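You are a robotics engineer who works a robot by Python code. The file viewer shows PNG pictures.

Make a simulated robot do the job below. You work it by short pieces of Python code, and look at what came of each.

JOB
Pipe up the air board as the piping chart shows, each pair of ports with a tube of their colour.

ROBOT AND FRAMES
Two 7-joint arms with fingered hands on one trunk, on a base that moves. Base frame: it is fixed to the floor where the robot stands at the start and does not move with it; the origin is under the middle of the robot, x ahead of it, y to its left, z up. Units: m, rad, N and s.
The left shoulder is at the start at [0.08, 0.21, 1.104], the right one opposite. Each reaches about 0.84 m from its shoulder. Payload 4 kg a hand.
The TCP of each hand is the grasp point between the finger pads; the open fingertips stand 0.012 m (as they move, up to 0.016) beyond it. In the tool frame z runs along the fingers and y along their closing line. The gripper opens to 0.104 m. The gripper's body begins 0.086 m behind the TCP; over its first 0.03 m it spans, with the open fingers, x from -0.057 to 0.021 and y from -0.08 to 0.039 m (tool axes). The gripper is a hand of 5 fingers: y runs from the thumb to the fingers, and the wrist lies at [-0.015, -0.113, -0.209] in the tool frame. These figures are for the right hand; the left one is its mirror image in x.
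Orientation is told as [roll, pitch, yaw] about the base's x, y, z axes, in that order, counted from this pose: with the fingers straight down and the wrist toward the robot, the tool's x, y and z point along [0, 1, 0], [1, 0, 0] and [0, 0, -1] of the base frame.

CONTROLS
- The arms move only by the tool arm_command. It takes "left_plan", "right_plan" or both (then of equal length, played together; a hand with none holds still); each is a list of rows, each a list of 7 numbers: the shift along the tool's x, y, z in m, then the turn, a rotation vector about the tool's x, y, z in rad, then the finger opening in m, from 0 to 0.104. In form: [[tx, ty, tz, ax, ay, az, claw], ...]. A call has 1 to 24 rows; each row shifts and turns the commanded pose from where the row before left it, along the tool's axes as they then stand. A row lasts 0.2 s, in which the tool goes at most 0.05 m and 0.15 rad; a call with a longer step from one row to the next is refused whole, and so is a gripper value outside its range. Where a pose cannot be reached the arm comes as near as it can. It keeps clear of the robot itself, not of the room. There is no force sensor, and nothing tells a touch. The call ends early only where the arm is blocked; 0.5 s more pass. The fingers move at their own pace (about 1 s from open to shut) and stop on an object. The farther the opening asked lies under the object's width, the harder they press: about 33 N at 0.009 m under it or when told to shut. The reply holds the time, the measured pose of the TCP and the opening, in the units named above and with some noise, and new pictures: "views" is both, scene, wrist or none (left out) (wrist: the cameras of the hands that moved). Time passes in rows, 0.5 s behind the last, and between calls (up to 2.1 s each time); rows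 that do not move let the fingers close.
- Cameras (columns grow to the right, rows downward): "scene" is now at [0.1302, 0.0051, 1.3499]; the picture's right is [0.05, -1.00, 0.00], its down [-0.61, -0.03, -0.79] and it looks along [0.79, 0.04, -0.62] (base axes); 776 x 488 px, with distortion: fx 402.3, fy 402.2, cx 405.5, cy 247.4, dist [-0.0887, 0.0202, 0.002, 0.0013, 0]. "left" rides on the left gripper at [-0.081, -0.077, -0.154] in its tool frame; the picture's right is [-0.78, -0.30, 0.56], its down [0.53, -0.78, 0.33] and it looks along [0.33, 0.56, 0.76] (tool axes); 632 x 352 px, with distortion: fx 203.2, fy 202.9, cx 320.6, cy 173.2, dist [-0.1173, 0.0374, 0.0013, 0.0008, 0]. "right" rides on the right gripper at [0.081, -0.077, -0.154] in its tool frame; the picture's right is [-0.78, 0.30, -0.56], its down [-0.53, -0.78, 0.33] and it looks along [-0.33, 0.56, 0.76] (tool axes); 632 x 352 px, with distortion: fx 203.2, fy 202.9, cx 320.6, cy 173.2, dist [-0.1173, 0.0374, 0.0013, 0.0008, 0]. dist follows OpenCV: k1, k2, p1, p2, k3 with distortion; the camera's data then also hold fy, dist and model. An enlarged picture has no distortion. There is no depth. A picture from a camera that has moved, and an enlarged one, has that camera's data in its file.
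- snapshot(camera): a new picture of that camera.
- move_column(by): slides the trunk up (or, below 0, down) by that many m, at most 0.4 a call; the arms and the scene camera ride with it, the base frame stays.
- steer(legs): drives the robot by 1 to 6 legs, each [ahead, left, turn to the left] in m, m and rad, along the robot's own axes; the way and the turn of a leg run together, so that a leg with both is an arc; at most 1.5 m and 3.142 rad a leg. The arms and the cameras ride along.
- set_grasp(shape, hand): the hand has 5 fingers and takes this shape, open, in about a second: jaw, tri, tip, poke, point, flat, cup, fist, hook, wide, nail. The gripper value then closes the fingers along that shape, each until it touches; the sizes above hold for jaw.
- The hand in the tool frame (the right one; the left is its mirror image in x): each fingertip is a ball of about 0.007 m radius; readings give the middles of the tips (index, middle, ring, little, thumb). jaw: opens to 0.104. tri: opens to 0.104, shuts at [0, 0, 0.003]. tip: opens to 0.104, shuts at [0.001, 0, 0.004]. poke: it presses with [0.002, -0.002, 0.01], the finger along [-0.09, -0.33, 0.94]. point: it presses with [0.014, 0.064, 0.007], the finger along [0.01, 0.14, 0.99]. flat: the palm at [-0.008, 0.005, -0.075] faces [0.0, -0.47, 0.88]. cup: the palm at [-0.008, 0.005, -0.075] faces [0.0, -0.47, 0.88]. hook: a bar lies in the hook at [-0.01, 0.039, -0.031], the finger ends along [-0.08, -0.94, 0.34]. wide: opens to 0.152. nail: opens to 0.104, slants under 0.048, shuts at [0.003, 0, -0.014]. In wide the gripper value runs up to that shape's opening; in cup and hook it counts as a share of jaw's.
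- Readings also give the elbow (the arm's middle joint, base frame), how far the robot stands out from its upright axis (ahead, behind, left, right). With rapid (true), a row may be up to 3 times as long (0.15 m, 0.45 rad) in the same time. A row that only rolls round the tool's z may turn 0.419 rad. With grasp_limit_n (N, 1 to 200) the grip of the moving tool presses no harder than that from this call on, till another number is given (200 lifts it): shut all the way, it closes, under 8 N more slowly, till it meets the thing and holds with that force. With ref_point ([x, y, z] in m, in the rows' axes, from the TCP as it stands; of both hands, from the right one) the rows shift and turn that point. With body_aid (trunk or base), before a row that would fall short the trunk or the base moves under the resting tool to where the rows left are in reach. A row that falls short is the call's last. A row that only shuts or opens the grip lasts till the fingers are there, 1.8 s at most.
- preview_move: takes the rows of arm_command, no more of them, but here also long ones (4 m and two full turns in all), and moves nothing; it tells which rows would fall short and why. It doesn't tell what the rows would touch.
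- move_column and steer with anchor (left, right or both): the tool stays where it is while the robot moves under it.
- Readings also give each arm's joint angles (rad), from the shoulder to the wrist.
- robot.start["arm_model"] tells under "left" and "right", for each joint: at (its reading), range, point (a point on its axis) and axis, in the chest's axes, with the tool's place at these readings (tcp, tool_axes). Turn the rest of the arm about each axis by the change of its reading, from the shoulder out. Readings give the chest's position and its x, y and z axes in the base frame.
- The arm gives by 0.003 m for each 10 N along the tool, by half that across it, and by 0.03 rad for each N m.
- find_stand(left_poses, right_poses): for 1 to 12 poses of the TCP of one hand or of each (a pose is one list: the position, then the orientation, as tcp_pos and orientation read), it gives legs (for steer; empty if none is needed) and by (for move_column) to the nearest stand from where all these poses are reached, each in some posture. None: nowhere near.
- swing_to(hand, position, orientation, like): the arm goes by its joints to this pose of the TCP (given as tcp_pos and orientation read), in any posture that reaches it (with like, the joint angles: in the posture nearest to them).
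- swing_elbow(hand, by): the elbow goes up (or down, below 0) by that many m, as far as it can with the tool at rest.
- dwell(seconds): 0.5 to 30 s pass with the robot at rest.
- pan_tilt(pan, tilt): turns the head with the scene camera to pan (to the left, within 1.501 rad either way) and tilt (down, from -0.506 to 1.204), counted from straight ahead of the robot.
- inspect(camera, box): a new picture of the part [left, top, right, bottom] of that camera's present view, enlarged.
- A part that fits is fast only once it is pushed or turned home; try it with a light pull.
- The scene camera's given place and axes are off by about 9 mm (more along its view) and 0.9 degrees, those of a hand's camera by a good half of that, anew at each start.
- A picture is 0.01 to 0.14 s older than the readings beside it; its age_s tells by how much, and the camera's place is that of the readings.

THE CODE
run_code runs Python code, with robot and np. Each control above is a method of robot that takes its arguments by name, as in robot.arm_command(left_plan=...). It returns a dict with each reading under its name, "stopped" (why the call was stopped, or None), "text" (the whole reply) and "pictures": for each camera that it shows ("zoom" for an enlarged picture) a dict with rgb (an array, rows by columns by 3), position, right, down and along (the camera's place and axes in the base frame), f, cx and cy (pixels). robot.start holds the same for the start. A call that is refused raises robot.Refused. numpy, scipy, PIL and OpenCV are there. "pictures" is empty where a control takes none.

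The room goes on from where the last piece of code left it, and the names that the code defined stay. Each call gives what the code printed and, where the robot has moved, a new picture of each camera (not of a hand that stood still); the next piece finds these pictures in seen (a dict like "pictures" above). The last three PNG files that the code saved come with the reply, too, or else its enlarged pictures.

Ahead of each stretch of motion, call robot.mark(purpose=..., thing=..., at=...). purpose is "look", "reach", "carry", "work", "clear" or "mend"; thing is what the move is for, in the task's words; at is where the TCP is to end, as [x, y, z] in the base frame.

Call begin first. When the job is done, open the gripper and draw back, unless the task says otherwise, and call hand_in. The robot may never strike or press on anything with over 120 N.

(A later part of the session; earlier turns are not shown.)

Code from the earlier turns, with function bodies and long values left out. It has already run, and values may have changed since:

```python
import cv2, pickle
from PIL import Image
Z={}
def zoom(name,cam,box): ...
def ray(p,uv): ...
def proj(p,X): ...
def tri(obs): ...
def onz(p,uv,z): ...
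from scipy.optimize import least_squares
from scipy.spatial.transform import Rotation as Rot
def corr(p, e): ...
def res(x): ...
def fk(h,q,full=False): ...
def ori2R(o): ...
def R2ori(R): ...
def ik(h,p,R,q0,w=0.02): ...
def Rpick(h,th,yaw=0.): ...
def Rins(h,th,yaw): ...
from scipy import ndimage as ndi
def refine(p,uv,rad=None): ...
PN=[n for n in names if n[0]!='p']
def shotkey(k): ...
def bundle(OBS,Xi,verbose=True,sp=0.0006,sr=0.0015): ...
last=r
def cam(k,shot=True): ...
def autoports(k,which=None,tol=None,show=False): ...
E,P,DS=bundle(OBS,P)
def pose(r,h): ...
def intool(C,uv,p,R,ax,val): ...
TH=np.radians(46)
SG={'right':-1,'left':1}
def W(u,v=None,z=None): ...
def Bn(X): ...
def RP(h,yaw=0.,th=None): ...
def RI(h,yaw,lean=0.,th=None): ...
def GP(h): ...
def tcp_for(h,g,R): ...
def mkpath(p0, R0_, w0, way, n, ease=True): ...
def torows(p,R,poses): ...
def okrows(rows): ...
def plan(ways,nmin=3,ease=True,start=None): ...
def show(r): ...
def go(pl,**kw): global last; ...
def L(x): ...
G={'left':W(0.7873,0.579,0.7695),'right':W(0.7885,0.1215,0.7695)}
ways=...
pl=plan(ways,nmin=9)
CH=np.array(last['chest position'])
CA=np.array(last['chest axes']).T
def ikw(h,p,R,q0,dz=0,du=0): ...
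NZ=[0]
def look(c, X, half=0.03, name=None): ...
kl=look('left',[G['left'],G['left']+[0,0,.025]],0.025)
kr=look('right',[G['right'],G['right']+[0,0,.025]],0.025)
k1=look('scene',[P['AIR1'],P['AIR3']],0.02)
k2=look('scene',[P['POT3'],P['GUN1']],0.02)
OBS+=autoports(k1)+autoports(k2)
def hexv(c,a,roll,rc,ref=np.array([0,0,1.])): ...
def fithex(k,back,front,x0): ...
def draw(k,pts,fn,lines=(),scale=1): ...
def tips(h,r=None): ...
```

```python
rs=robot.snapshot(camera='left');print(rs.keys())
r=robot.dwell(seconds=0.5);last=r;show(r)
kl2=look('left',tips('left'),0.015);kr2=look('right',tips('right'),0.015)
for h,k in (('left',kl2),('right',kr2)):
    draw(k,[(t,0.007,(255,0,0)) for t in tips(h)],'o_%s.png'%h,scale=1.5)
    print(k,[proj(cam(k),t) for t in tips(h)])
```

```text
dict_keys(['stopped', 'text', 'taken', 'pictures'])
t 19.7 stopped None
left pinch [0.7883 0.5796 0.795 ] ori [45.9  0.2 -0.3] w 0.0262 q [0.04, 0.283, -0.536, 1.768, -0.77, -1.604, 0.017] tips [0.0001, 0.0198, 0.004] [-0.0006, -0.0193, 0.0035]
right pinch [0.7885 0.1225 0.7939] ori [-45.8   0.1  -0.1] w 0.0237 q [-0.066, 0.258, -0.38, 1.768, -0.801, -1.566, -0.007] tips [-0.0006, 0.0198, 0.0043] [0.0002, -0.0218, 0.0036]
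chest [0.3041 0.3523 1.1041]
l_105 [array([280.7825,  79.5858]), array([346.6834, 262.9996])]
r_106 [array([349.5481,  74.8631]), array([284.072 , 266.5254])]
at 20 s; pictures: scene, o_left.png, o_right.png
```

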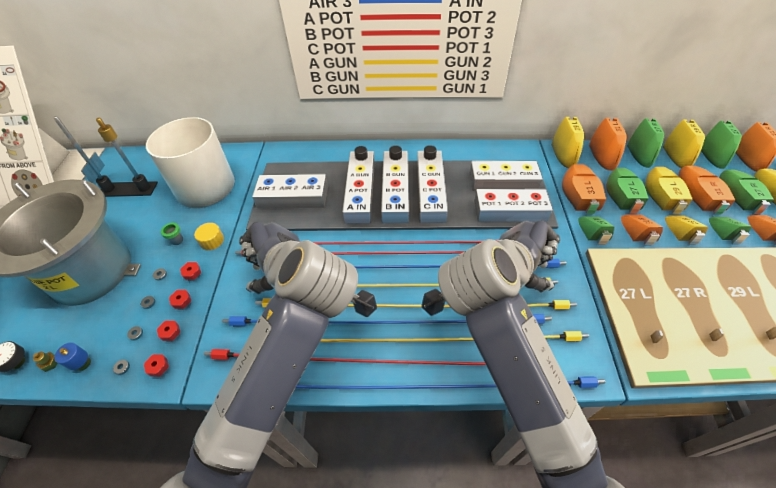

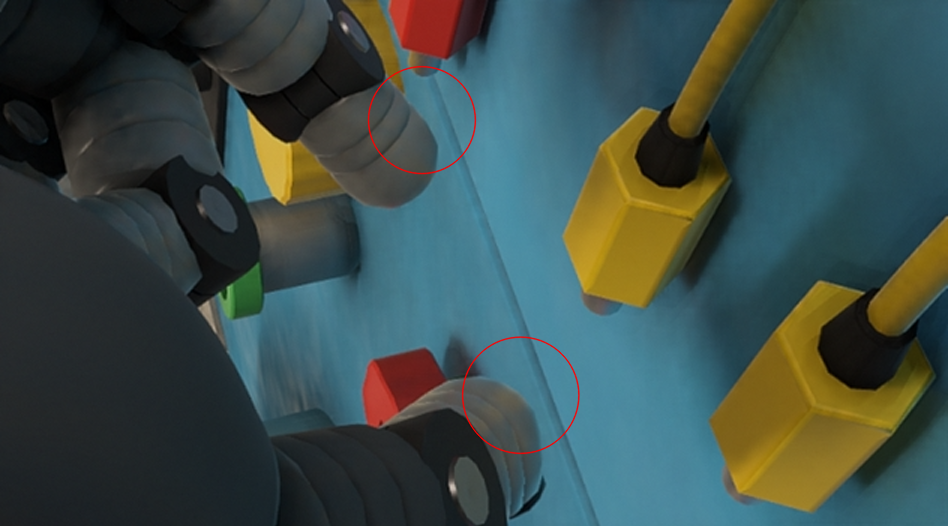

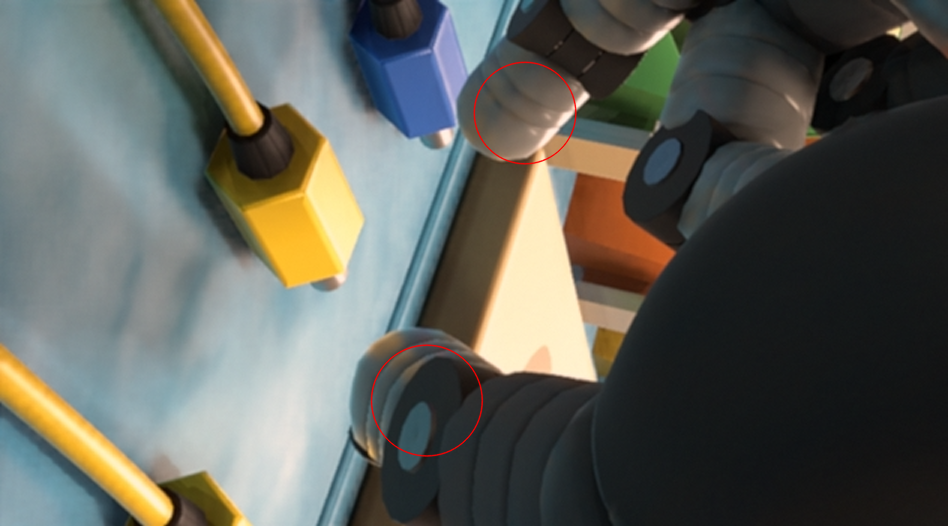

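```python
FIX=[] # (key, uv, world point by readings, sigma m)
for h,k,uvs in (('left',kl2,[(257,103),(319,293)]),('right',kr2,[(339,73),(276,261)])):
    for t,uv,s in zip(tips(h),uvs,(0.0005,0.001)): FIX.append((k,uv,t,s))
# plug features: (plug, feature, key, uv)
def featpt(pp,side,f,dims):
    Lb,Ls,Lr,rc=dims
    c=W(pp[:3]);a=W(np.sin(pp[3]),side*np.cos(pp[3]),0)
    if f=='tip': return c+a*(Lb+Ls)
    if f=='j': return c-a*Lr
    return hexv(c+(a*Lb if f[0]=='f' else 0),a,0,rc)[int(f[1])]
PL={'L4':np.array([0.7873,0.5675,0.769,0.0]),'L5':np.array([0.7525,0.5475,0.769,0.0]),'R4':np.array([0.7885,0.133,0.769,0.0])}
dims0=np.array([0.025,0.012,0.008,0.0079])
PF=[('L4','j','s3_l',(284,337)),('L4','j','l3_p',(332,122)),('L5','j','s3_l',(333,446)),('L5','j','l3_p',(462,228)),
    ('R4','tip','s3_r',(519,193)),('R4','tip','r3_p',(340,297)),('R4','j','r3_p',(244,246)),('L4','tip','s3_l',(120,339)),('L4','tip','l3_p',(209,163)),('L5','tip','s3_l',(166,446)),('L5','tip','l3_p',(317,266))]
def assign(pn,k,back,front):
    side=1 if pn[0]=='L' else -1;C=cam(k);out=[]
    allp=np.array(back+front,float)
    pr={f+str(i):proj(C,featpt(PL[pn],side,f+str(i),dims0)) for f in 'bf' for i in range(6)}
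    best=None
    for dx in range(-30,31,3):
      for dy in range(-30,31,3):
        o=[];c=0
        for f,lst in (('b',back),('f',front)):
            for uv in lst:
                ds={n:np.linalg.norm(q+[dx,dy]-uv) for n,q in pr.items() if n[0]==f};n=min(ds,key=ds.get);c+=ds[n]**2;o.append((pn,n,k,uv))
        if best is None or c<best[0]: best=(c,o)
    return best[1]
PF+=assign('L4',kl,[(368,76),(336,106),(359,151),(406,163),(436,131)],[(308,175),(325,218),(370,229)])
PF+=assign('R4',kr,[(231,77),(261,106),(243,149),(196,162),(165,131)],[(293,172),(278,213),(231,226)])
PF+=assign('L5',kl,[(502,208),(469,243),(501,302),(558,319),(592,278)],[(419,316)])
def bundle2(verbose=True,sp=0.0005,sr=0.0012):
    global E,P,DS,PL,DIMS
    ks=sorted(set([o[1] for o in OBS]+[o[0] for o in FIX]+[o[2] for o in PF]));shots=sorted(set(shotkey(k) for k in ks));si={k:shots.index(shotkey(k)) for k in ks}
    ns=len(shots);pls=sorted(set(o[0] for o in PF));npl=len(pls)
    byk={k:([PN.index(o[0]) for o in OBS if o[1]==k],np.array([o[2] for o in OBS if o[1]==k])) for k in ks}
    def unpack(x):
        i=24;D=x[i:i+6*ns].reshape(-1,6);i+=6*ns;X=x[i:i+54].reshape(-1,3);i+=54
        return {'s':x[0:6],'r':x[6:12],'l':x[12:18]},x[18],x[19],x[20:24],D,X,x[i:].reshape(-1,4)
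    def res(x,parts=False):
        E_,zp,zq,dm,D,X,Q=unpack(x);r=[];C={k:corr(Z[k],E_[k[0]]+D[si[k]]) for k in ks}
        for k in ks:
            i,uv=byk[k]
            if len(i): r.append(((proj(C[k],X[i])-uv)/0.6).ravel())
        rf=[]
        for k,uv,t,s in FIX:
            Ck=corr(Z[k],E_[k[0]]) if k[0]!='s' else C[k]
            rf.append((proj(Ck,t)-uv)*np.linalg.norm(t-Ck['position'])/Ck['f']/s)
        rp=[(proj(C[k],featpt(Q[pls.index(pn)],1 if pn[0]=='L' else -1,f,dm))-uv)/2.0 for pn,f,k,uv in PF]
        if parts: return np.array(rf),np.array(rp)
        r+=rf+rp
        for k,s in (('s',1),('r',.6),('l',.6)):
            r+= [E_[k][:3]/(0.006*s),E_[k][3:]/(0.009*s)]
        r+=[(D[:,:3]/sp).ravel(),(D[:,3:]/sr).ravel(),(X[:,2]-zp)/0.0002,(Q[:,2]-zq)/0.0002,Q[:,3]/0.05,(dm-dims0)/0.001]
        return np.concatenate(r)
    x0=np.r_[E['s'],E['r'],E['l'],P['BIN'][2],0.769,dims0,np.array([DS.get(s,np.zeros(6)) for s in shots]).ravel(),np.array([P[n] for n in PN]).ravel(),np.array([PL[n] for n in pls]).ravel()]
    s=least_squares(res,x0,x_scale=0.001,loss='soft_l1',f_scale=2.,max_nfev=25)
    E,zp,zq,DIMS,D,X,Q=unpack(s.x);P=dict(zip(PN,X));DS=dict(zip(shots,D));PL.update(dict(zip(pls,Q)))
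    sd=np.sqrt(np.diag(np.linalg.inv(s.jac.T@s.jac)))
    if verbose:
        print('cost',s.cost,len(s.fun));print(s.x[:18].reshape(3,6));print(sd[:18].reshape(3,6));print('zp,zq',zp,zq,sd[18:20],'dims',DIMS);print(np.abs(D).max(0))
        rf,rp=res(s.x,True);print(rf.round(1).tolist());print(np.abs(rp).max())
    return s
s=bundle2();print(PL);print(Bn(P['BIN']),Bn(P['GUN1']),Bn(P['AIR1']))
```

```text
cost 37.76595581195634 398
[[ 0.0075 -0.0079  0.0216  0.0154  0.0082  0.0098]
 [ 0.0002 -0.0006  0.0061  0.0053 -0.0011  0.0026]
 [ 0.0037 -0.0019 -0.0005 -0.0033 -0.001  -0.0012]]
[[0.0016 0.0012 0.0011 0.0017 0.002  0.0014]
 [0.0005 0.0006 0.001  0.0019 0.0017 0.0015]
 [0.0006 0.0006 0.001  0.0019 0.0021 0.0016]]
zp,zq 0.8021739868607921 0.7675235361426344 [0.001  0.0007] dims [0.0237 0.0127 0.0086 0.0079]
[0.0002 0.0002 0.0004 0.0007 0.0006 0.0005]
[[0.3, -0.3], [0.5, -0.5], [0.3, -0.5], [-0.7, 1.2]]
2.222621746613356
{'L4': array([0.7901, 0.5633, 0.7676, 0.0146]), 'L5': array([0.7557, 0.543 , 0.7675, 0.0141]), 'R4': array([0.7902, 0.129 , 0.7675, 0.0076])}
[0.9473 0.3587 0.8022] [1.0333 0.1868 0.8022] [0.9985 0.5984 0.8021]
at 20 s; pictures: none, as the robot has not moved
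```

```python
def grip_pt(pn,back=0.0105,z=0.7682):
    pp=PL[pn];side=1 if pn[0]=='L' else -1
    g=Bn(W(pp[:3])+back*W(np.sin(pp[3]),side*np.cos(pp[3]),0));g[2]=z
    return W(g)
G={'left':grip_pt('L4'),'right':grip_pt('R4')}
ways={h:[(1.0,tcp_for(h,G[h],RP(h)),RP(h),0.026)] for h in G}
pl=plan(ways,nmin=3)
for k in pl: pl[k]+=[[0,0,0,0,0,0,0.026],[0,0,0,0,0,0,0.0]]
robot.mark(purpose='reach',thing='yellow tube (both plugs)',at=L(ways['right'][-1][1]))
r=go(pl,grasp_limit_n=20)
kl=look('left',G['left'],0.03);kr=look('right',G['right'],0.03)
```

```text
t 22.2 stopped None
left pinch [0.7902 0.5718 0.77  ] ori [46.  -0.5  0.2] w 0.0089 q [0.03, 0.255, -0.543, 1.698, -0.798, -1.55, 0.105] tips [-0.0011, 0.0095, 0.0028] [0.004, -0.0109, 0.0024]
right pinch [0.7904 0.1181 0.768 ] ori [-46.2   0.1  -0.3] w 0.0075 q [-0.052, 0.22, -0.379, 1.716, -0.819, -1.492, 0.042] tips [0.0006, 0.0096, 0.0038] [-0.001, -0.0127, 0.0024]
chest [0.3036 0.3521 1.1042]
at 22 s; pictures: scene, right, left, 062_zoom.png, 064_zoom.png
```

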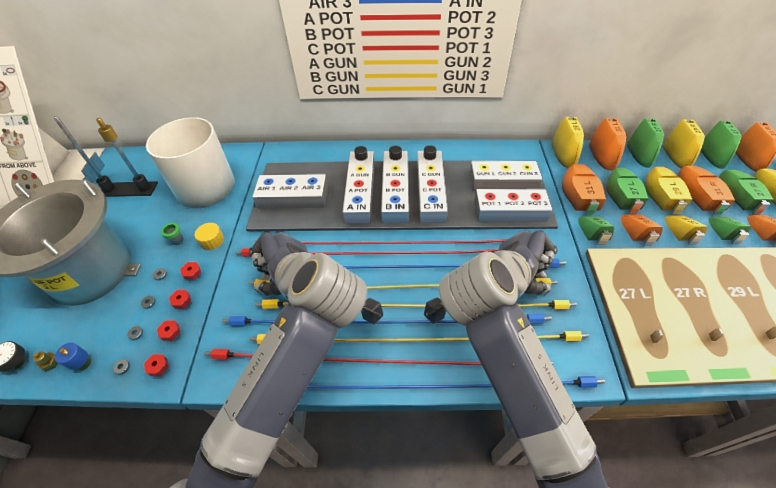

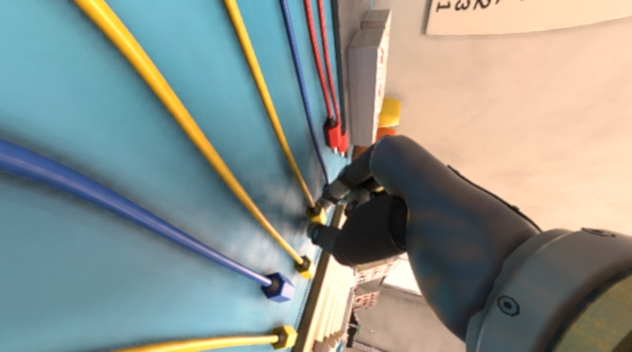

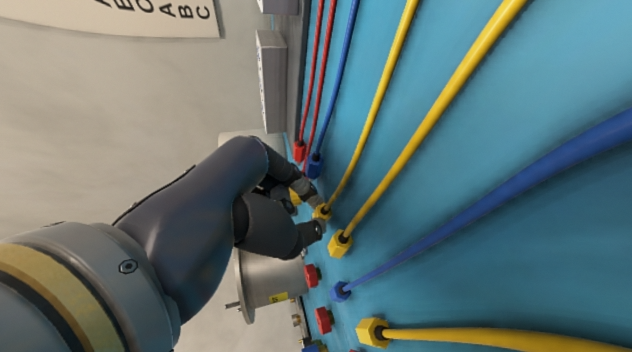

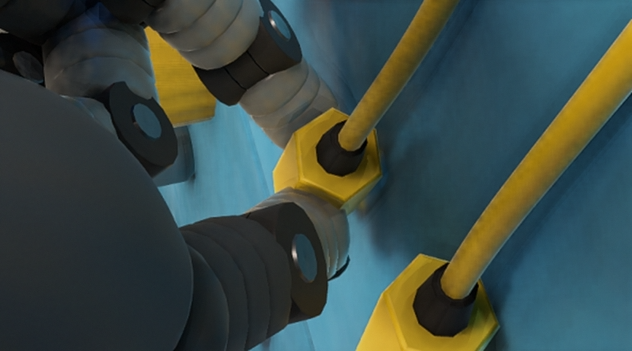

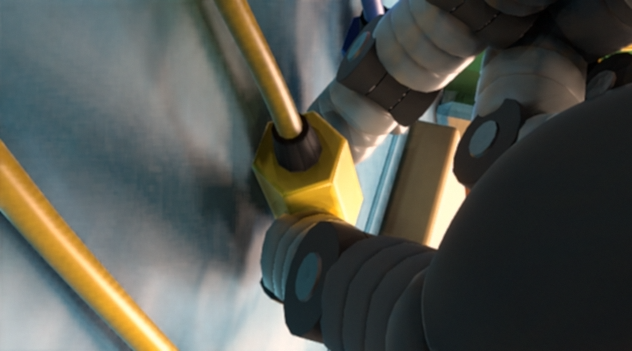

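```python
LB,LS,LR,RC=0.024,0.0125,0.0085,0.0079
def plugpts(c,a,roll,ref):
    return dict(b=hexv(c,a,roll,RC,ref),f=hexv(c+a*LB,a,roll,RC,ref),j=(c-a*LR)[None],tip=(c+a*(LB+LS))[None])
def a_nom(h): return np.array([SG[h]*np.cos(TH),0,np.sin(TH)])
def fitplug(h,feats,r=None,prior=0.004,verbose=True,init=None):
    # feats: list of (key, kind, uv); result in the tool frame: back-face centre, axis, roll
    p,R=pose(r or last,h);an=a_nom(h);ey=np.array([0,1.,0]);en=np.cross(ey,an)
    c0=GP(h)-an*0.0105;Cs={k:cam(k) for k in set(f[0] for f in feats)}
    def un(x):
        a=an+x[3]*en+x[4]*ey;a/=np.linalg.norm(a);return x[:3],a,x[5]
    def f(x):
        c,a,ro=un(x);pts=plugpts(c,a,ro,en);out=[]
        for k,kind,uv in feats:
            q=np.atleast_2d(proj(Cs[k],p+pts[kind]@R.T));i=np.argmin(np.linalg.norm(q-uv,axis=1));out+=list((q[i]-uv)/2)
        return np.r_[out,(c-c0)/prior,x[3:5]/0.3]
    best=min((least_squares(f,np.r_[c0+dc,0,0,ro],x_scale=[.001]*3+[.02]*3) for ro in (0,.26,.52,.78) for dc in (np.zeros(3),en*.003,-en*.003,ey*.003,-ey*.003)),key=lambda s:s.cost)
    c,a,ro=un(best.x);sd=np.sqrt(np.diag(np.linalg.inv(best.jac.T@best.jac)))
    if verbose: print(h,'cost %.1f'%best.cost,'back',c,'tip',c+a*(LB+LS),'tilt pivot/side deg',np.degrees(np.arctan(best.x[3:5])).round(1),'roll',round(np.degrees(ro)%60,1),'sd',sd,'\n   bench axis',Bn(R@a),'back',Bn(p+R@c),'pinch rel. back (along,normal,y)',np.array([(GP(h)-c)@a,(GP(h)-c)@np.cross(ey,a),(GP(h)-c)@ey]))
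    return c,a,ro
def overlay(h,k,hp,fn=None,r=None,scale=1,extra=()):
    p,R=pose(r or last,h);c,a,ro=hp;en=np.cross([0,1.,0],a_nom(h));pts={n:p+v@R.T for n,v in plugpts(c,a,ro,en).items()}
    ln=[];col=(255,0,255)
    for i in range(6): ln+=[(pts['b'][i],pts['b'][(i+1)%6],col),(pts['f'][i],pts['f'][(i+1)%6],col),(pts['b'][i],pts['f'][i],col)]
    ln.append((pts['j'][0],pts['tip'][0],(0,255,0)))
    return draw(k,[(pts['tip'][0]-R@a*0.003,0.003,(0,255,0))]+[(t,0.007,(255,0,0)) for t in tips(h,r)]+list(extra),fn,ln,scale)
HP={}
HP['left']=fitplug('left',[(kl,'b',u) for u in [(335,107),(296,133),(302,182),(343,206),(382,176)]]+[(kl,'f',(273,168)),(kl,'j',(352,140))])
HP['right']=fitplug('right',[(kr,'b',u) for u in [(313,112),(346,141),(331,183),(282,197),(253,165)]]+[(kr,'f',(362,195)),(kr,'j',(290,126))])
overlay('left',kl,HP['left'],'o_left.png',scale=1.5);overlay('right',kr,HP['right'],'o_right.png',scale=1.5);
```

```text
left cost 3.1 back [-0.0098 -0.0038 -0.0016] tip [0.0147 0.0043 0.0241] tilt pivot/side deg [-0.3 12.9] roll 50.4 sd [0.0011 0.001  0.0021 0.0163 0.0152 0.0195] 
   bench axis [ 0.2203  0.9754 -0.0044] back [0.7865 0.5616 0.7668] pinch rel. back (along,normal,y) [0.0107 0.0032 0.0038]
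right cost 3.1 back [ 0.0085 -0.0022 -0.0038] tip [-0.0164 -0.0003  0.0228] tilt pivot/side deg [0.9 2.9] roll 59.2 sd [0.001  0.001  0.0021 0.0161 0.0153 0.0207] 
   bench axis [ 0.0456 -0.9989 -0.0127] back [0.7883 0.1289 0.7673] pinch rel. back (along,normal,y) [ 0.0109 -0.0009  0.0022]
at 22 s; pictures: o_left.png, o_right.png
```

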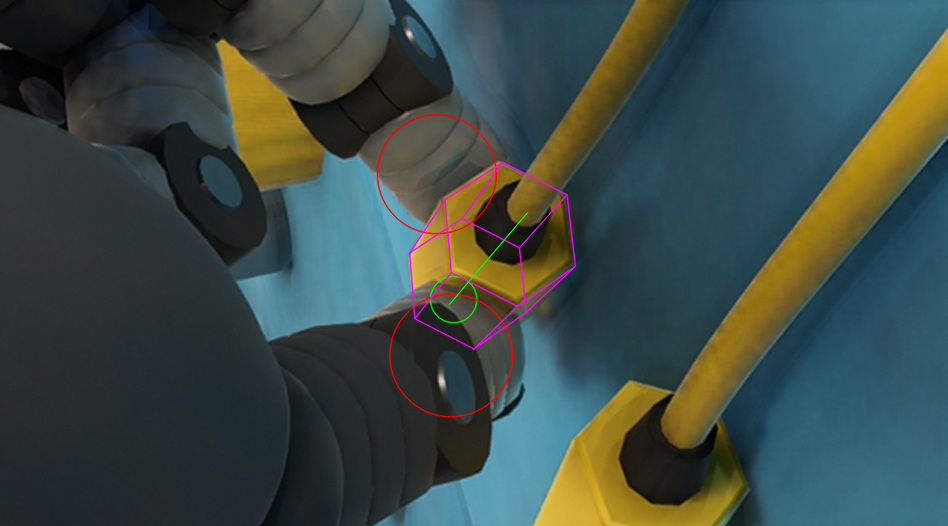

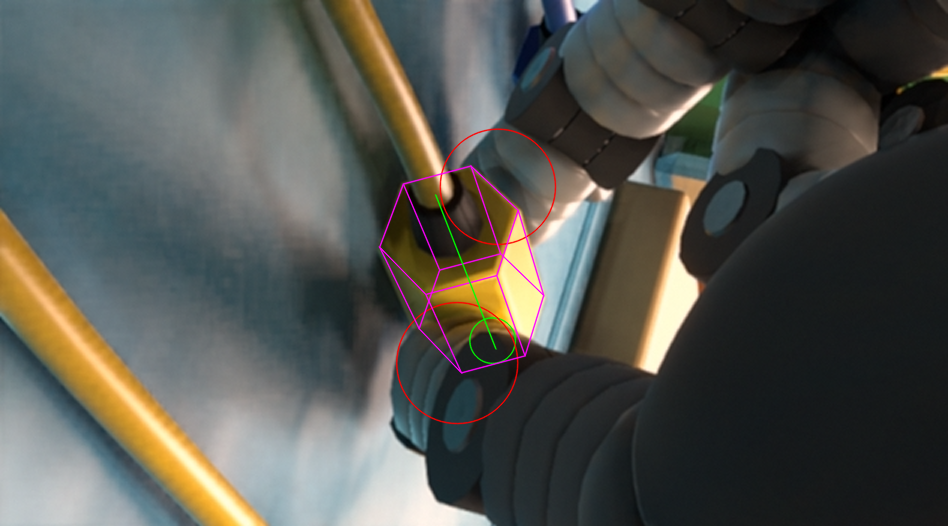

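```python
def slerp(Ra,Rb,t): return Ra@Rot.from_rotvec(t*Rot.from_matrix(Ra.T@Rb).as_rotvec()).as_matrix()
def wp(h,f,g,R,w=0.0): return (f,tcp_for(h,g,R),R,w)
ways={}
for h,v1,v2 in (('left',0.53,0.42),('right',0.135,0.165)):
    p,R=pose(last,h);g=Bn(p+R@GP(h));Re=RI(h,np.radians(15),np.radians(15))
    ways[h]=[wp(h,0.15,W(g+[0,-SG[h]*0.002,0.022]),slerp(R,Re,0.04)),wp(h,0.5,W(0.82,v1,0.865),slerp(R,Re,0.42)),wp(h,1.0,W(0.92,v2,0.93),Re)]
pl=plan(ways,nmin=12);print(len(pl['left_plan']),robot.preview_move(**pl)['text'][:200])
robot.mark(purpose='carry',thing='yellow tube to C GUN and GUN 1',at=L(ways['right'][-1][1]))
r=go(pl)
gl=lambda h:(lambda p,R:p+R@GP(h))(*pose(last,h))
kl=look('left',gl('left'),0.03);kr=look('right',gl('right'),0.03);ks=look('scene',[gl('left'),gl('right')],0.1)
```

```text
18 every row is in reach
left fingertips at the last pose, as now bent (base frame): [[1.019, -0.045, 0.926], [1.025, -0.002, 0.965], [1.024, 0.016, 0.961], [1.025, 0.029, 0.959], [1.001, -0.037, 0.929]]
t 26.9 stopped None
left pinch [0.9215 0.4211 0.9289] ori [-39.5  14.7  15.6] w 0.0 q [-0.19, 0.88, 0.218, 1.424, 0.223, -1.669, 0.677] tips [-0.0036, -0.0107, -0.0004] [0.0058, 0.0046, -0.0014]
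right pinch [0.9188 0.1645 0.9313] ori [ 39.8  14.3 -15.3] w 0.0002 q [-0.017, 0.932, 0.407, 1.388, 0.244, -1.789, 0.384] tips [0.0025, -0.0028, 0.0017] [-0.0074, 0.0005, 0.0004]
chest [0.3061 0.3523 1.1044]
at 29 s; pictures: scene, right, left, 069_zoom.png, 071_zoom.png, 073_zoom.png
```

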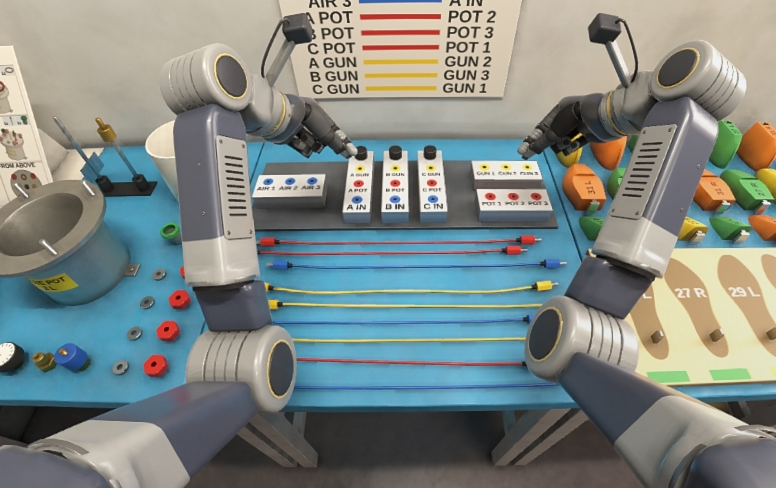

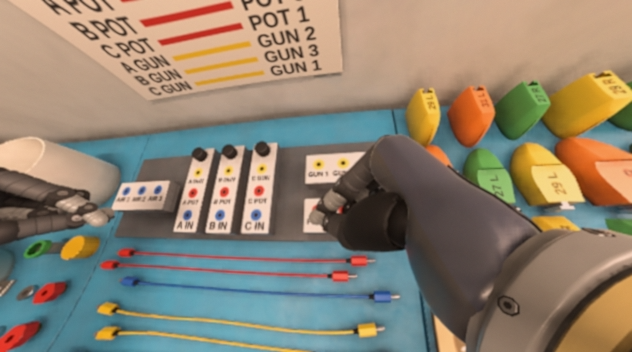

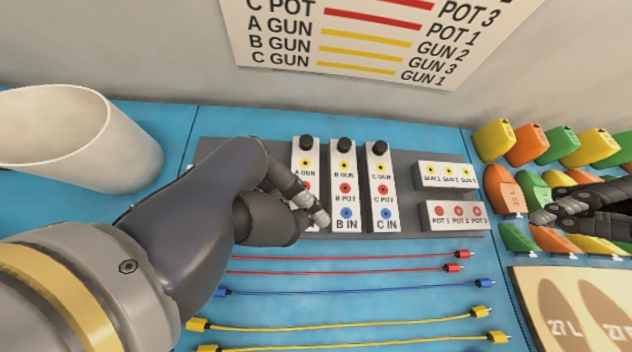

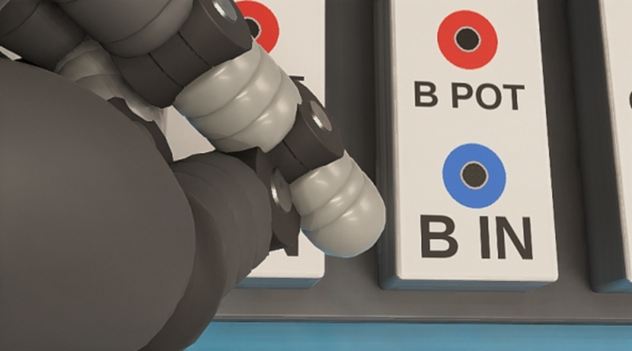

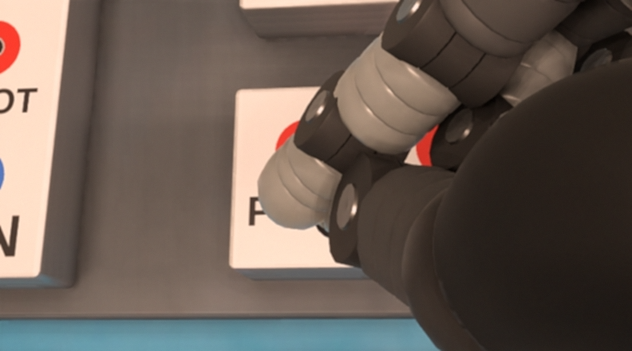

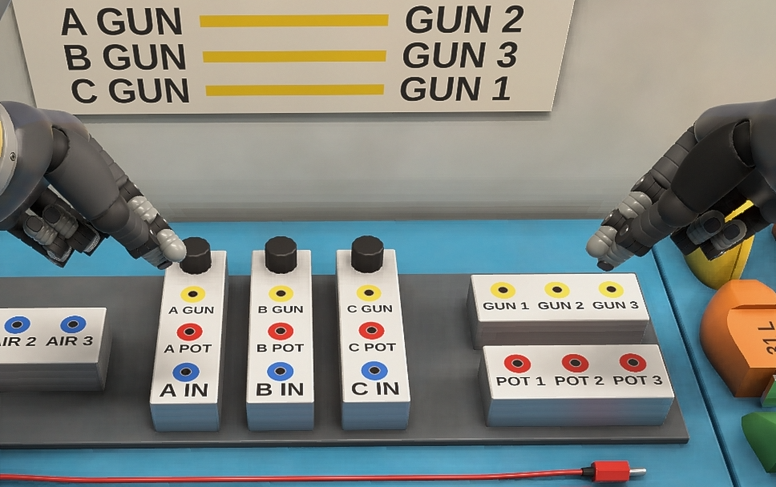

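```python
import time
for k in (kl,kr,ks): OBS+=autoports(k,tol=0.0015) if k==ks else autoports(k,['BIN','BPOT'],show=True)
a=look('scene',gl('left'),0.04);b=look('scene',gl('right'),0.04);c=look('scene',[W(0.79,0.57,0.767),W(0.79,0.12,0.767)],0.03)
```

```text
l_109 BIN [474.4 176. ] [473.8 174.7] 0.0004
l_109 BPOT [467.5  40. ] [467.   38.7] 0.0004
at 32 s; pictures: 076_zoom.png, 078_zoom.png, 080_zoom.png
```

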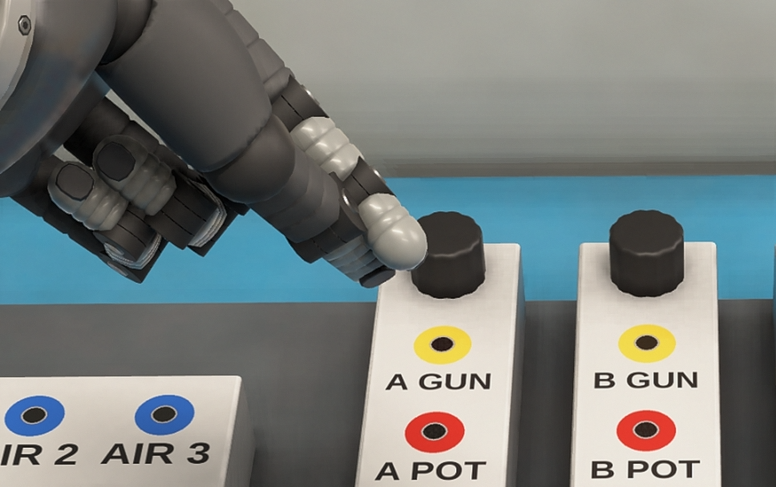

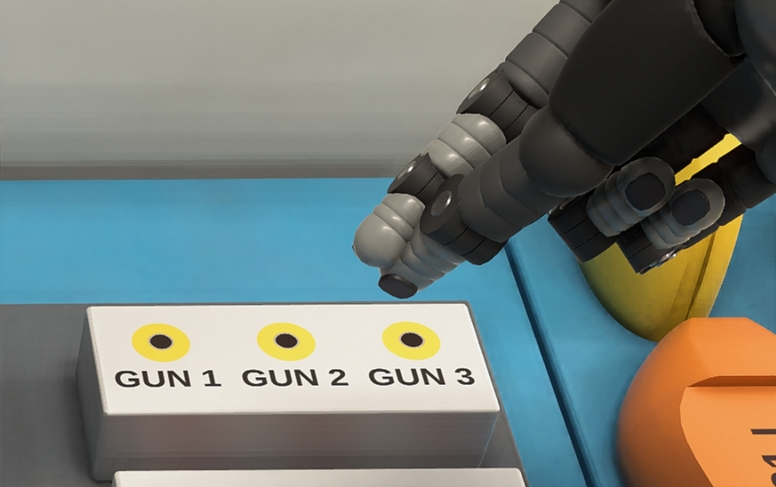

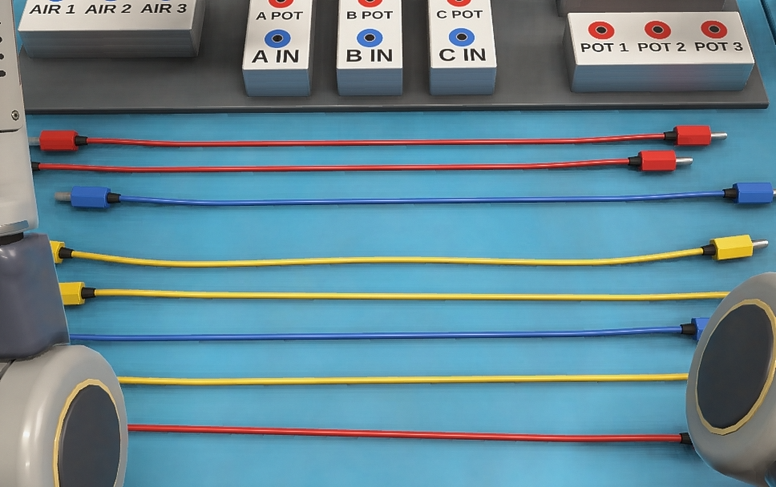

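```python
a=look('scene',W(0.79,0.125,0.767),0.03);b=look('right',W(0.79,0.125,0.767),0.03);c=look('left',W(0.78,0.57,0.767),0.04);print(a,b,c)
```

```text
s_115 r_116 l_117
at 36 s; pictures: 082_zoom.png, 084_zoom.png, 086_zoom.png
```

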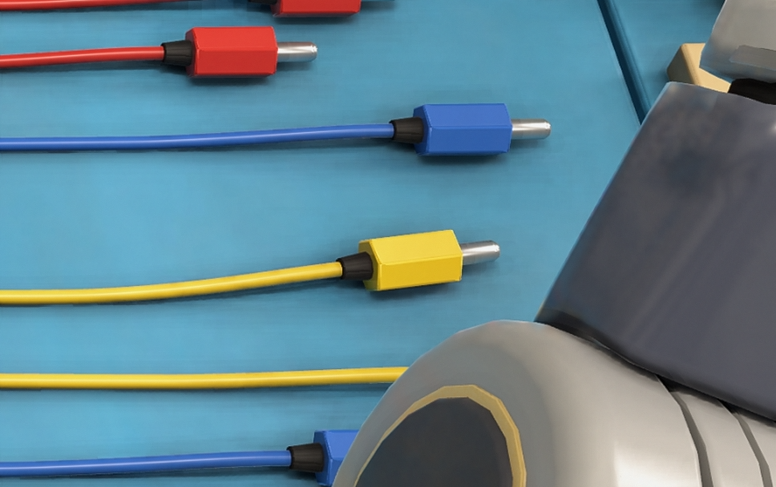

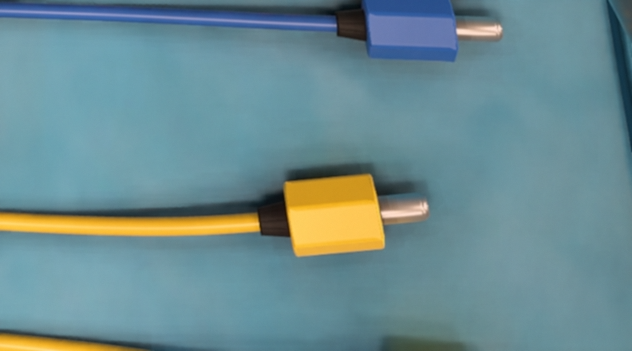

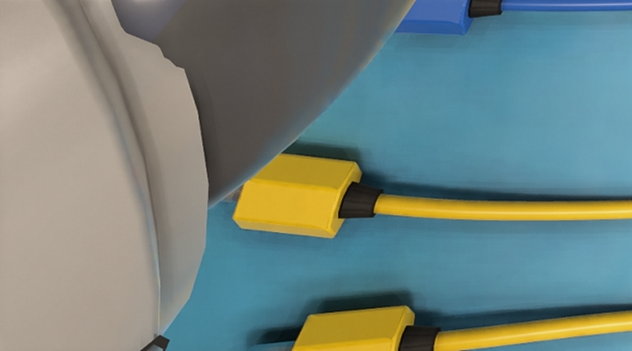

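```python
def colcentre(k,x,y,col,R=16):
    im=Z[k]['rgb'].astype(float)[max(0,y-R):y+R+1,x-2:x+3].mean(1)
    s={'y':im[:,0]-im[:,2],'r':im[:,0]-im[:,1],'b':im[:,2]-im[:,1]}[col]
    w=np.clip((s-(s.min()*.6+s.max()*.4))/(0.2*(s.max()-s.min())),0,1)
    return (x,(w*np.arange(len(w))).sum()/w.sum()+max(0,y-R))
uvr=colcentre(b,60,223,'y',22);print(uvr)
best=None
for x in range(5,330,4):
    y=int(np.interp(x,[0,100,200,340],[297,295,287,269]));uvs=colcentre(a,x,y,'y')
    X,e=tri([(cam(a),uvs),(cam(b),uvr)])
    if best is None or e[0]<best[0]: best=(e[0],x,Bn(X))
print(best)
for nm,u1,u2 in (('tip',(499,249),(428,208)),('j',(340,269),(259,221)),('blue tip',(551,127),(502,31)),('blue j',(392,130),(336,24))):
    X,e=tri([(cam(a),u1),(cam(b),u2)]);print(nm,Bn(X),e)
print('L j',Bn(onz(cam(c),(377,204),0.7675)), Bn(onz(cam(c),(600,210),0.763)))
```

```text
(60, np.float64(224.14361065555605))
(0.0001, 137, array([0.7756, 0.1945, 0.7648]))
tip [0.7855 0.0946 0.7699] [0.0002, 0.0002]
j [0.7802 0.1392 0.7688] [0.0002, 0.0002]
blue tip [0.8263 0.0698 0.7702] [0.0003, 0.0003]
blue j [0.8264 0.1149 0.7692] [0.0002, 0.0002]
L j [0.7828 0.555  0.7675] [0.7776 0.4988 0.763 ]
at 36 s; pictures: none, as the robot has not moved
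```

```python
X=onz(cam('r2_c'),(408,134),0.7685);print('R7 j',Bn(X));X=onz(cam('r2_c'),(523,180),0.7685);print('R7 tip',Bn(X))
X=onz(cam('s_l',False),(322,365),0.7685);print('L7 j',Bn(X));X=onz(cam('s_l',False),(259,344),0.7685);print('L7 tip',Bn(X))
X=onz(cam('l_1',False),(253,264),0.7685);print('L7 j',Bn(X))
PL['R7']=np.array([0.690,0.100,0.7675,0.]);PL['L7']=np.array([0.691,0.540,0.7675,0.])
```

```text
R7 j [0.6939 0.1139 0.7685]
R7 tip [0.6934 0.0682 0.7685]
L7 j [0.6947 0.5315 0.7685]
L7 tip [0.6929 0.5745 0.7685]
L7 j [0.6952 0.5273 0.7685]
at 36 s; pictures: none, as the robot has not moved
```

```python
PL['R7']=np.array([0.694,0.1055,0.7675,0.]);PL['L7']=np.array([0.694,0.539,0.7675,0.])
G={'left':grip_pt('L7'),'right':grip_pt('R7')}
def reach_ways(G,hov=0.02,w=0.026,yaws=None):
    ways={}
    for h in G:
        p,R=pose(last,h);g=p+R@GP(h);Re=RP(h,(yaws or {}).get(h,0.))
        mid=Bn(g*0.3+G[h]*0.7);mid[2]=0.875
        ways[h]=[wp(h,0.05,g*0.96+0.04*W(mid),slerp(R,Re,0.04),w),wp(h,0.62,W(mid),slerp(R,Re,0.72),w),wp(h,1.0,G[h]+[0,0,hov],Re,w)]
    return ways
ways=reach_ways(G);pl=plan(ways,nmin=10);print(len(pl['left_plan']),robot.preview_move(**pl)['text'][:100])
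robot.mark(purpose='mend',thing='yellow tube (both plugs), after the first pinch slipped',at=L(ways['right'][-1][1]))
r=go(pl)
kl=look('left',[G['left'],gl('left')],0.025);kr=look('right',[G['right'],gl('right')],0.025)
```

```text
18 every row is in reach
left fingertips at the last pose, as now bent (base frame): [[0.854, 0.173, 0.
t 41.6 stopped None
left pinch [0.6934 0.5477 0.7864] ori [45.6  0.1 -0.1] w 0.0255 q [-0.225, 0.024, -0.456, 1.977, -0.967, -1.705, 0.103] tips [0.0001, 0.0198, 0.0041] [0.0006, -0.0209, 0.0027]
right pinch [0.6934 0.0959 0.7855] ori [-45.8   0.1   0.5] w 0.0244 q [0.0, -0.106, -0.415, 2.084, -0.911, -1.487, -0.047] tips [-0.0001, 0.0196, 0.0043] [0.0001, -0.0213, 0.0023]
chest [0.3025 0.3533 1.103 ]
at 42 s; pictures: scene, right, left, 090_zoom.png, 092_zoom.png
```

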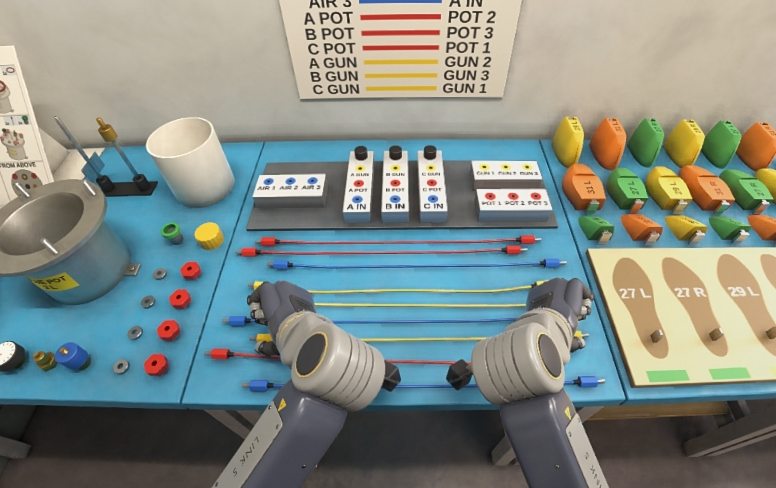

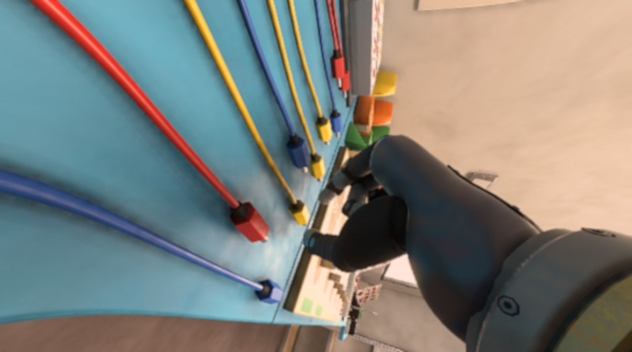

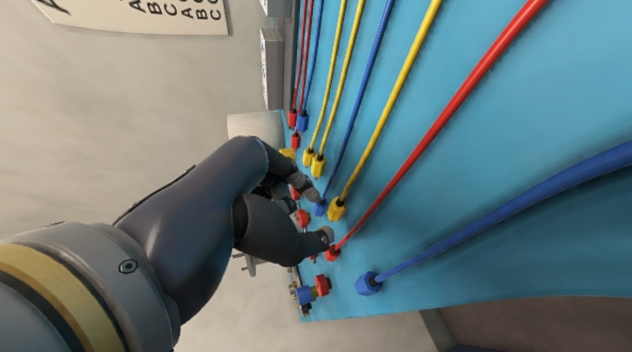

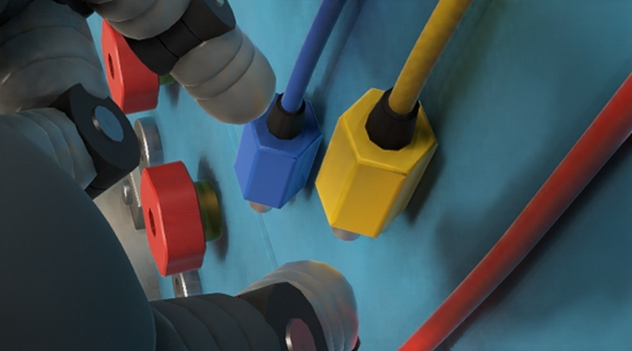

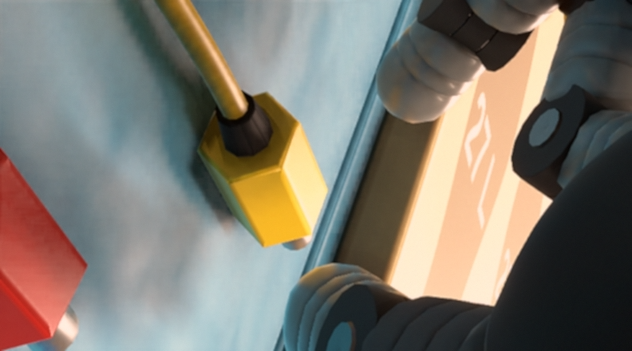

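```python
from scipy.spatial import ConvexHull
RC=0.0078
def colscore(im,col):
    im=im.astype(float)+4;r,g,b=im[...,0],im[...,1],im[...,2];s=r+g+b+25
    if col=='y': return np.clip(((np.minimum(r,g*1.35)-b)/s-0.10)/0.22,0,1)
    if col=='r': return np.clip(((r-np.maximum(g,b))/s-0.10)/0.22,0,1)
    if col=='b': return np.clip(((b-np.maximum(g,r))/s-0.06)/0.13,0,1)
def frame(a,ref):
    e1=np.cross(a,ref);e1/=np.linalg.norm(e1);return e1,np.cross(e1,a)
def segd(q,A,B_):
    d=B_-A;t=np.clip(((q-A)@d)/(d@d+1e-9),0,1);return np.linalg.norm(q-A-t[:,None]*d,axis=1)
def fitsil(ks,col,c0,a0,ref,ro0=None,pc=0.004,pa=(0.2,0.2),pro=1.0,occ=(),pts=(),Cs=None,verbose=True,jit=0.0025):
    # fits a plug (back-face centre c, axis a, roll) to colour outlines in pictures ks; pts: (key,'tip'|'j'|'b'|'f',uv)
    Cs=Cs or {};Cs={k:Cs.get(k) or cam(k) for k in set(list(ks)+[p[0] for p in pts])}
    SC={k:colscore(Z[k]['rgb'],col) for k in ks};e1,e2=frame(a0,ref)
    pc=np.ones(3)*pc
    def un(x):
        a=a0+x[3]*e1+x[4]*e2;return c0+x[0]*a0+x[1]*e1+x[2]*e2,a/np.linalg.norm(a),x[5]
    def verts(x):
        c,a,ro=un(x);return np.r_[hexv(c+a*0.0003,a,ro,RC,ref),hexv(c+a*(LB-0.0003),a,ro,RC,ref)]
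    def samples(x,rng):
        out=[];V=verts(x);c,a,ro=un(x)
        for k in ks:
            C=Cs[k];q=proj(C,V);hv=ConvexHull(q).vertices;s=C['f']/((c-C['position'])@C['along']);cen=q.mean(0)
            for i,j in zip(hv,np.roll(hv,-1)):
                d=q[j]-q[i];Ln=np.linalg.norm(d);m=int(Ln/s/0.001)
                if m<2: continue
                n=np.array([d[1],-d[0]])/Ln;n*=np.sign(n@(q[i]-cen))
                t=(np.arange(m)+.5)/m*0.84+0.08;Q=q[i]+t[:,None]*d
                ok=segd(Q,proj(C,c),proj(C,c-a*0.02))>0.0045*s
                for A,B_,rad in occ:
                    if np.linalg.norm(A-C['position'])<np.linalg.norm(c+a*0.012-C['position']): ok&=segd(Q,proj(C,A),proj(C,B_))>rad*s
                o=np.arange(-rng*s-3,rng*s+3.01,0.5)
                for tt,qq in zip(t[ok],Q[ok]):
                    xy=qq+o[:,None]*n;H,Wd=SC[k].shape
                    if xy.min()<0 or xy[:,0].max()>Wd-1 or xy[:,1].max()>H-1: continue
                    v=ndi.map_coordinates(SC[k],[xy[:,1],xy[:,0]],order=1);g=-ndi.gaussian_filter1d(v,2.0,order=1)
                    b=np.argmax(g[5:-5])+5
                    if v[b-5]-v[b+5]>0.3 and v[b-5]>0.45:
                        w=np.clip(g[b-4:b+5],0,None);out.append((k,i,j,qq+n*(w@o[b-4:b+5])/w.sum(),s))
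                    else: out.append(None)
        return out
    def resid(x,S):
        V=verts(x);q={k:proj(Cs[k],V) for k in ks};c,a,ro=un(x);r=[]
        for k,i,j,m,s in S:
            d=q[k][j]-q[k][i];r.append((d[0]*(m[1]-q[k][i][1])-d[1]*(m[0]-q[k][i][0]))/np.hypot(*d)/s/0.0002)
        for k,kind,uv in pts:
            X={'tip':c+a*(LB+LS),'j':c-a*LR,'b':V[:6],'f':V[6:],'ball':c+a*(LB+LS-0.003)}[kind];qq=np.atleast_2d(proj(Cs[k],X));s=Cs[k]['f']/((c-Cs[k]['position'])@Cs[k]['along'])
            r+=list((qq[np.argmin(np.linalg.norm(qq-uv,axis=1))]-uv)/s/0.00012)
        return np.r_[r,x[:3]/pc,x[3]/pa[0],x[4]/pa[1],(x[5]-(ro0 or 0))/pro]
    res=[]
    for ro in ([ro0] if ro0 is not None else [-0.35,0,0.35]):
      for d1,d2 in ([(0,0),(jit,0),(-jit,0),(0,jit),(0,-jit)] if jit else [(0,0)]):
        x=np.array([0,d1,d2,0,0,ro])
        for rng in (0.004,0.003,0.0015,0.001):
            S0=samples(x,rng);S=[s for s in S0 if s]
            so=least_squares(resid,x,args=(S,),loss='cauchy',f_scale=2.0 if rng<0.002 else 5.,x_scale=[.001]*3+[.03]*3,max_nfev=15);x=so.x
        r=resid(x,S);inl=int((np.abs(r[:len(S)])<1.5).sum())
        res.append((inl-0.5*np.minimum(r[len(S):]**2,9).sum(),inl,len(S0),x,so))
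    sc,inl,n,x,so=max(res,key=lambda t:t[0]);c,a,ro=un(x)
    sd=np.sqrt(np.diag(np.linalg.pinv(so.jac.T@so.jac)))
    if verbose: print('inliers %d/%d'%(inl,n),'back',Bn(c),'tip',Bn(c+a*(LB+LS)),'axis',Bn(a),'roll %.0f'%np.degrees(ro),'sd',sd)
    return dict(c=c,a=a,ro=ro,ref=ref,Cs=Cs)
def ov(k,F,extra=(),scale=1):
    c,a,ro=F['c'],F['a'],F['ro'];b=hexv(c,a,ro,RC,F['ref']);f=hexv(c+a*LB,a,ro,RC,F['ref']);col=(255,0,255);ln=[]
    for i in range(6): ln+=[(b[i],b[(i+1)%6],col),(f[i],f[(i+1)%6],col),(b[i],f[i],col)]
    ln.append((c-a*LR,c+a*(LB+LS),(0,255,0)))
    global cam
    old=cam;cam=lambda kk,shot=True:F['Cs'].get(kk) or old(kk)
    try: im=draw(k,[(c+a*(LB+LS-0.003),0.003,(0,255,0))]+list(extra),None,ln,scale)
    finally: cam=old
    return im
def save(fn,ims,vert=False):
    H=max(i.shape[0] for i in ims);Wd=max(i.shape[1] for i in ims)
    ims=[np.pad(i,((0,0 if vert else H-i.shape[0]),(0,Wd-i.shape[1] if vert else 0),(0,0))) for i in ims]
    Image.fromarray(np.concatenate(ims,0 if vert else 1)).save(fn)
UP=np.array([0,0,1.])
def fit_table(pn,ks,col,**kw):
    pp=PL[pn];side=1 if pn[0]=='L' else -1
    F=fitsil(ks,col,W(pp[:3]),W(np.sin(pp[3]),side*np.cos(pp[3]),0),UP,ro0=0.,pc=kw.pop('pc',(0.003,0.004,0.002)),pa=(0.1,0.01),pro=0.03,**kw)
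    PL[pn]=np.r_[Bn(F['c']),np.arcsin(Bn(F['a'])[0])];return F
Fl=fit_table('L7',[kl],'y');Fr=fit_table('R7',[kr],'y')
save('o.png',[ov(kl,Fl,[(t,0.007,(255,0,0)) for t in tips('left')]),ov(kr,Fr,[(t,0.007,(255,0,0)) for t in tips('right')])])
```

```text
inliers 32/51 back [0.6946 0.5402 0.766 ] tip [0.6949 0.5767 0.7669] axis [0.0068 0.9997 0.0231] roll 7 sd [0.0017 0.001  0.0008 0.0193 0.0149 0.0325]
inliers 35/52 back [0.6923 0.106  0.7678] tip [0.6921 0.0695 0.7676] axis [-0.0038 -1.     -0.0057] roll -2 sd [0.001  0.0005 0.0005 0.0096 0.0087 0.0164]
at 42 s; pictures: o.png
```

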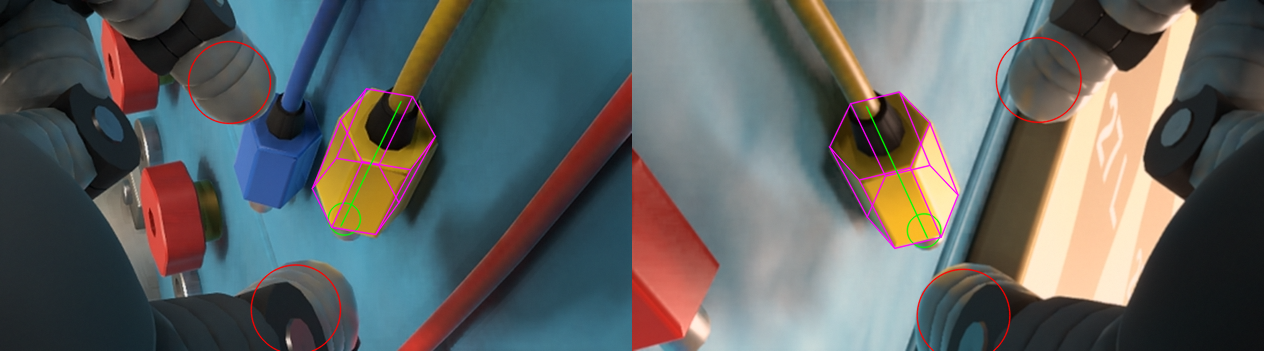

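```python
G={'left':grip_pt('L7',z=0.7668),'right':grip_pt('R7',z=0.7676)}
ways={h:[wp(h,1.0,G[h],RP(h),0.026)] for h in G}
pl=plan(ways,nmin=3)
for k in pl: pl[k]+=[[0,0,0,0,0,0,0.0]]
robot.mark(purpose='reach',thing='yellow tube (both plugs)',at=L(ways['right'][-1][1]))
r=go(pl,grasp_limit_n=5)
kl0=look('left',G['left'],0.03);kr0=look('right',G['right'],0.03);r0=r
```

```text
t 43.8 stopped None
left pinch [0.6958 0.55   0.7687] ori [46.1 -0.4  0.4] w 0.0119 q [-0.216, -0.009, -0.449, 1.932, -0.984, -1.649, 0.157] tips [-0.001, 0.0123, 0.0039] [0.0004, -0.0145, 0.0024]
right pinch [0.692  0.0944 0.7702] ori [-45.8  -0.3   0. ] w 0.0103 q [0.002, -0.147, -0.407, 2.051, -0.934, -1.431, 0.01] tips [0.0009, 0.014, 0.004] [-0.0002, -0.0122, 0.003]
chest [0.3022 0.3533 1.103 ]
at 44 s; pictures: scene, right, left, 096_zoom.png, 098_zoom.png
```

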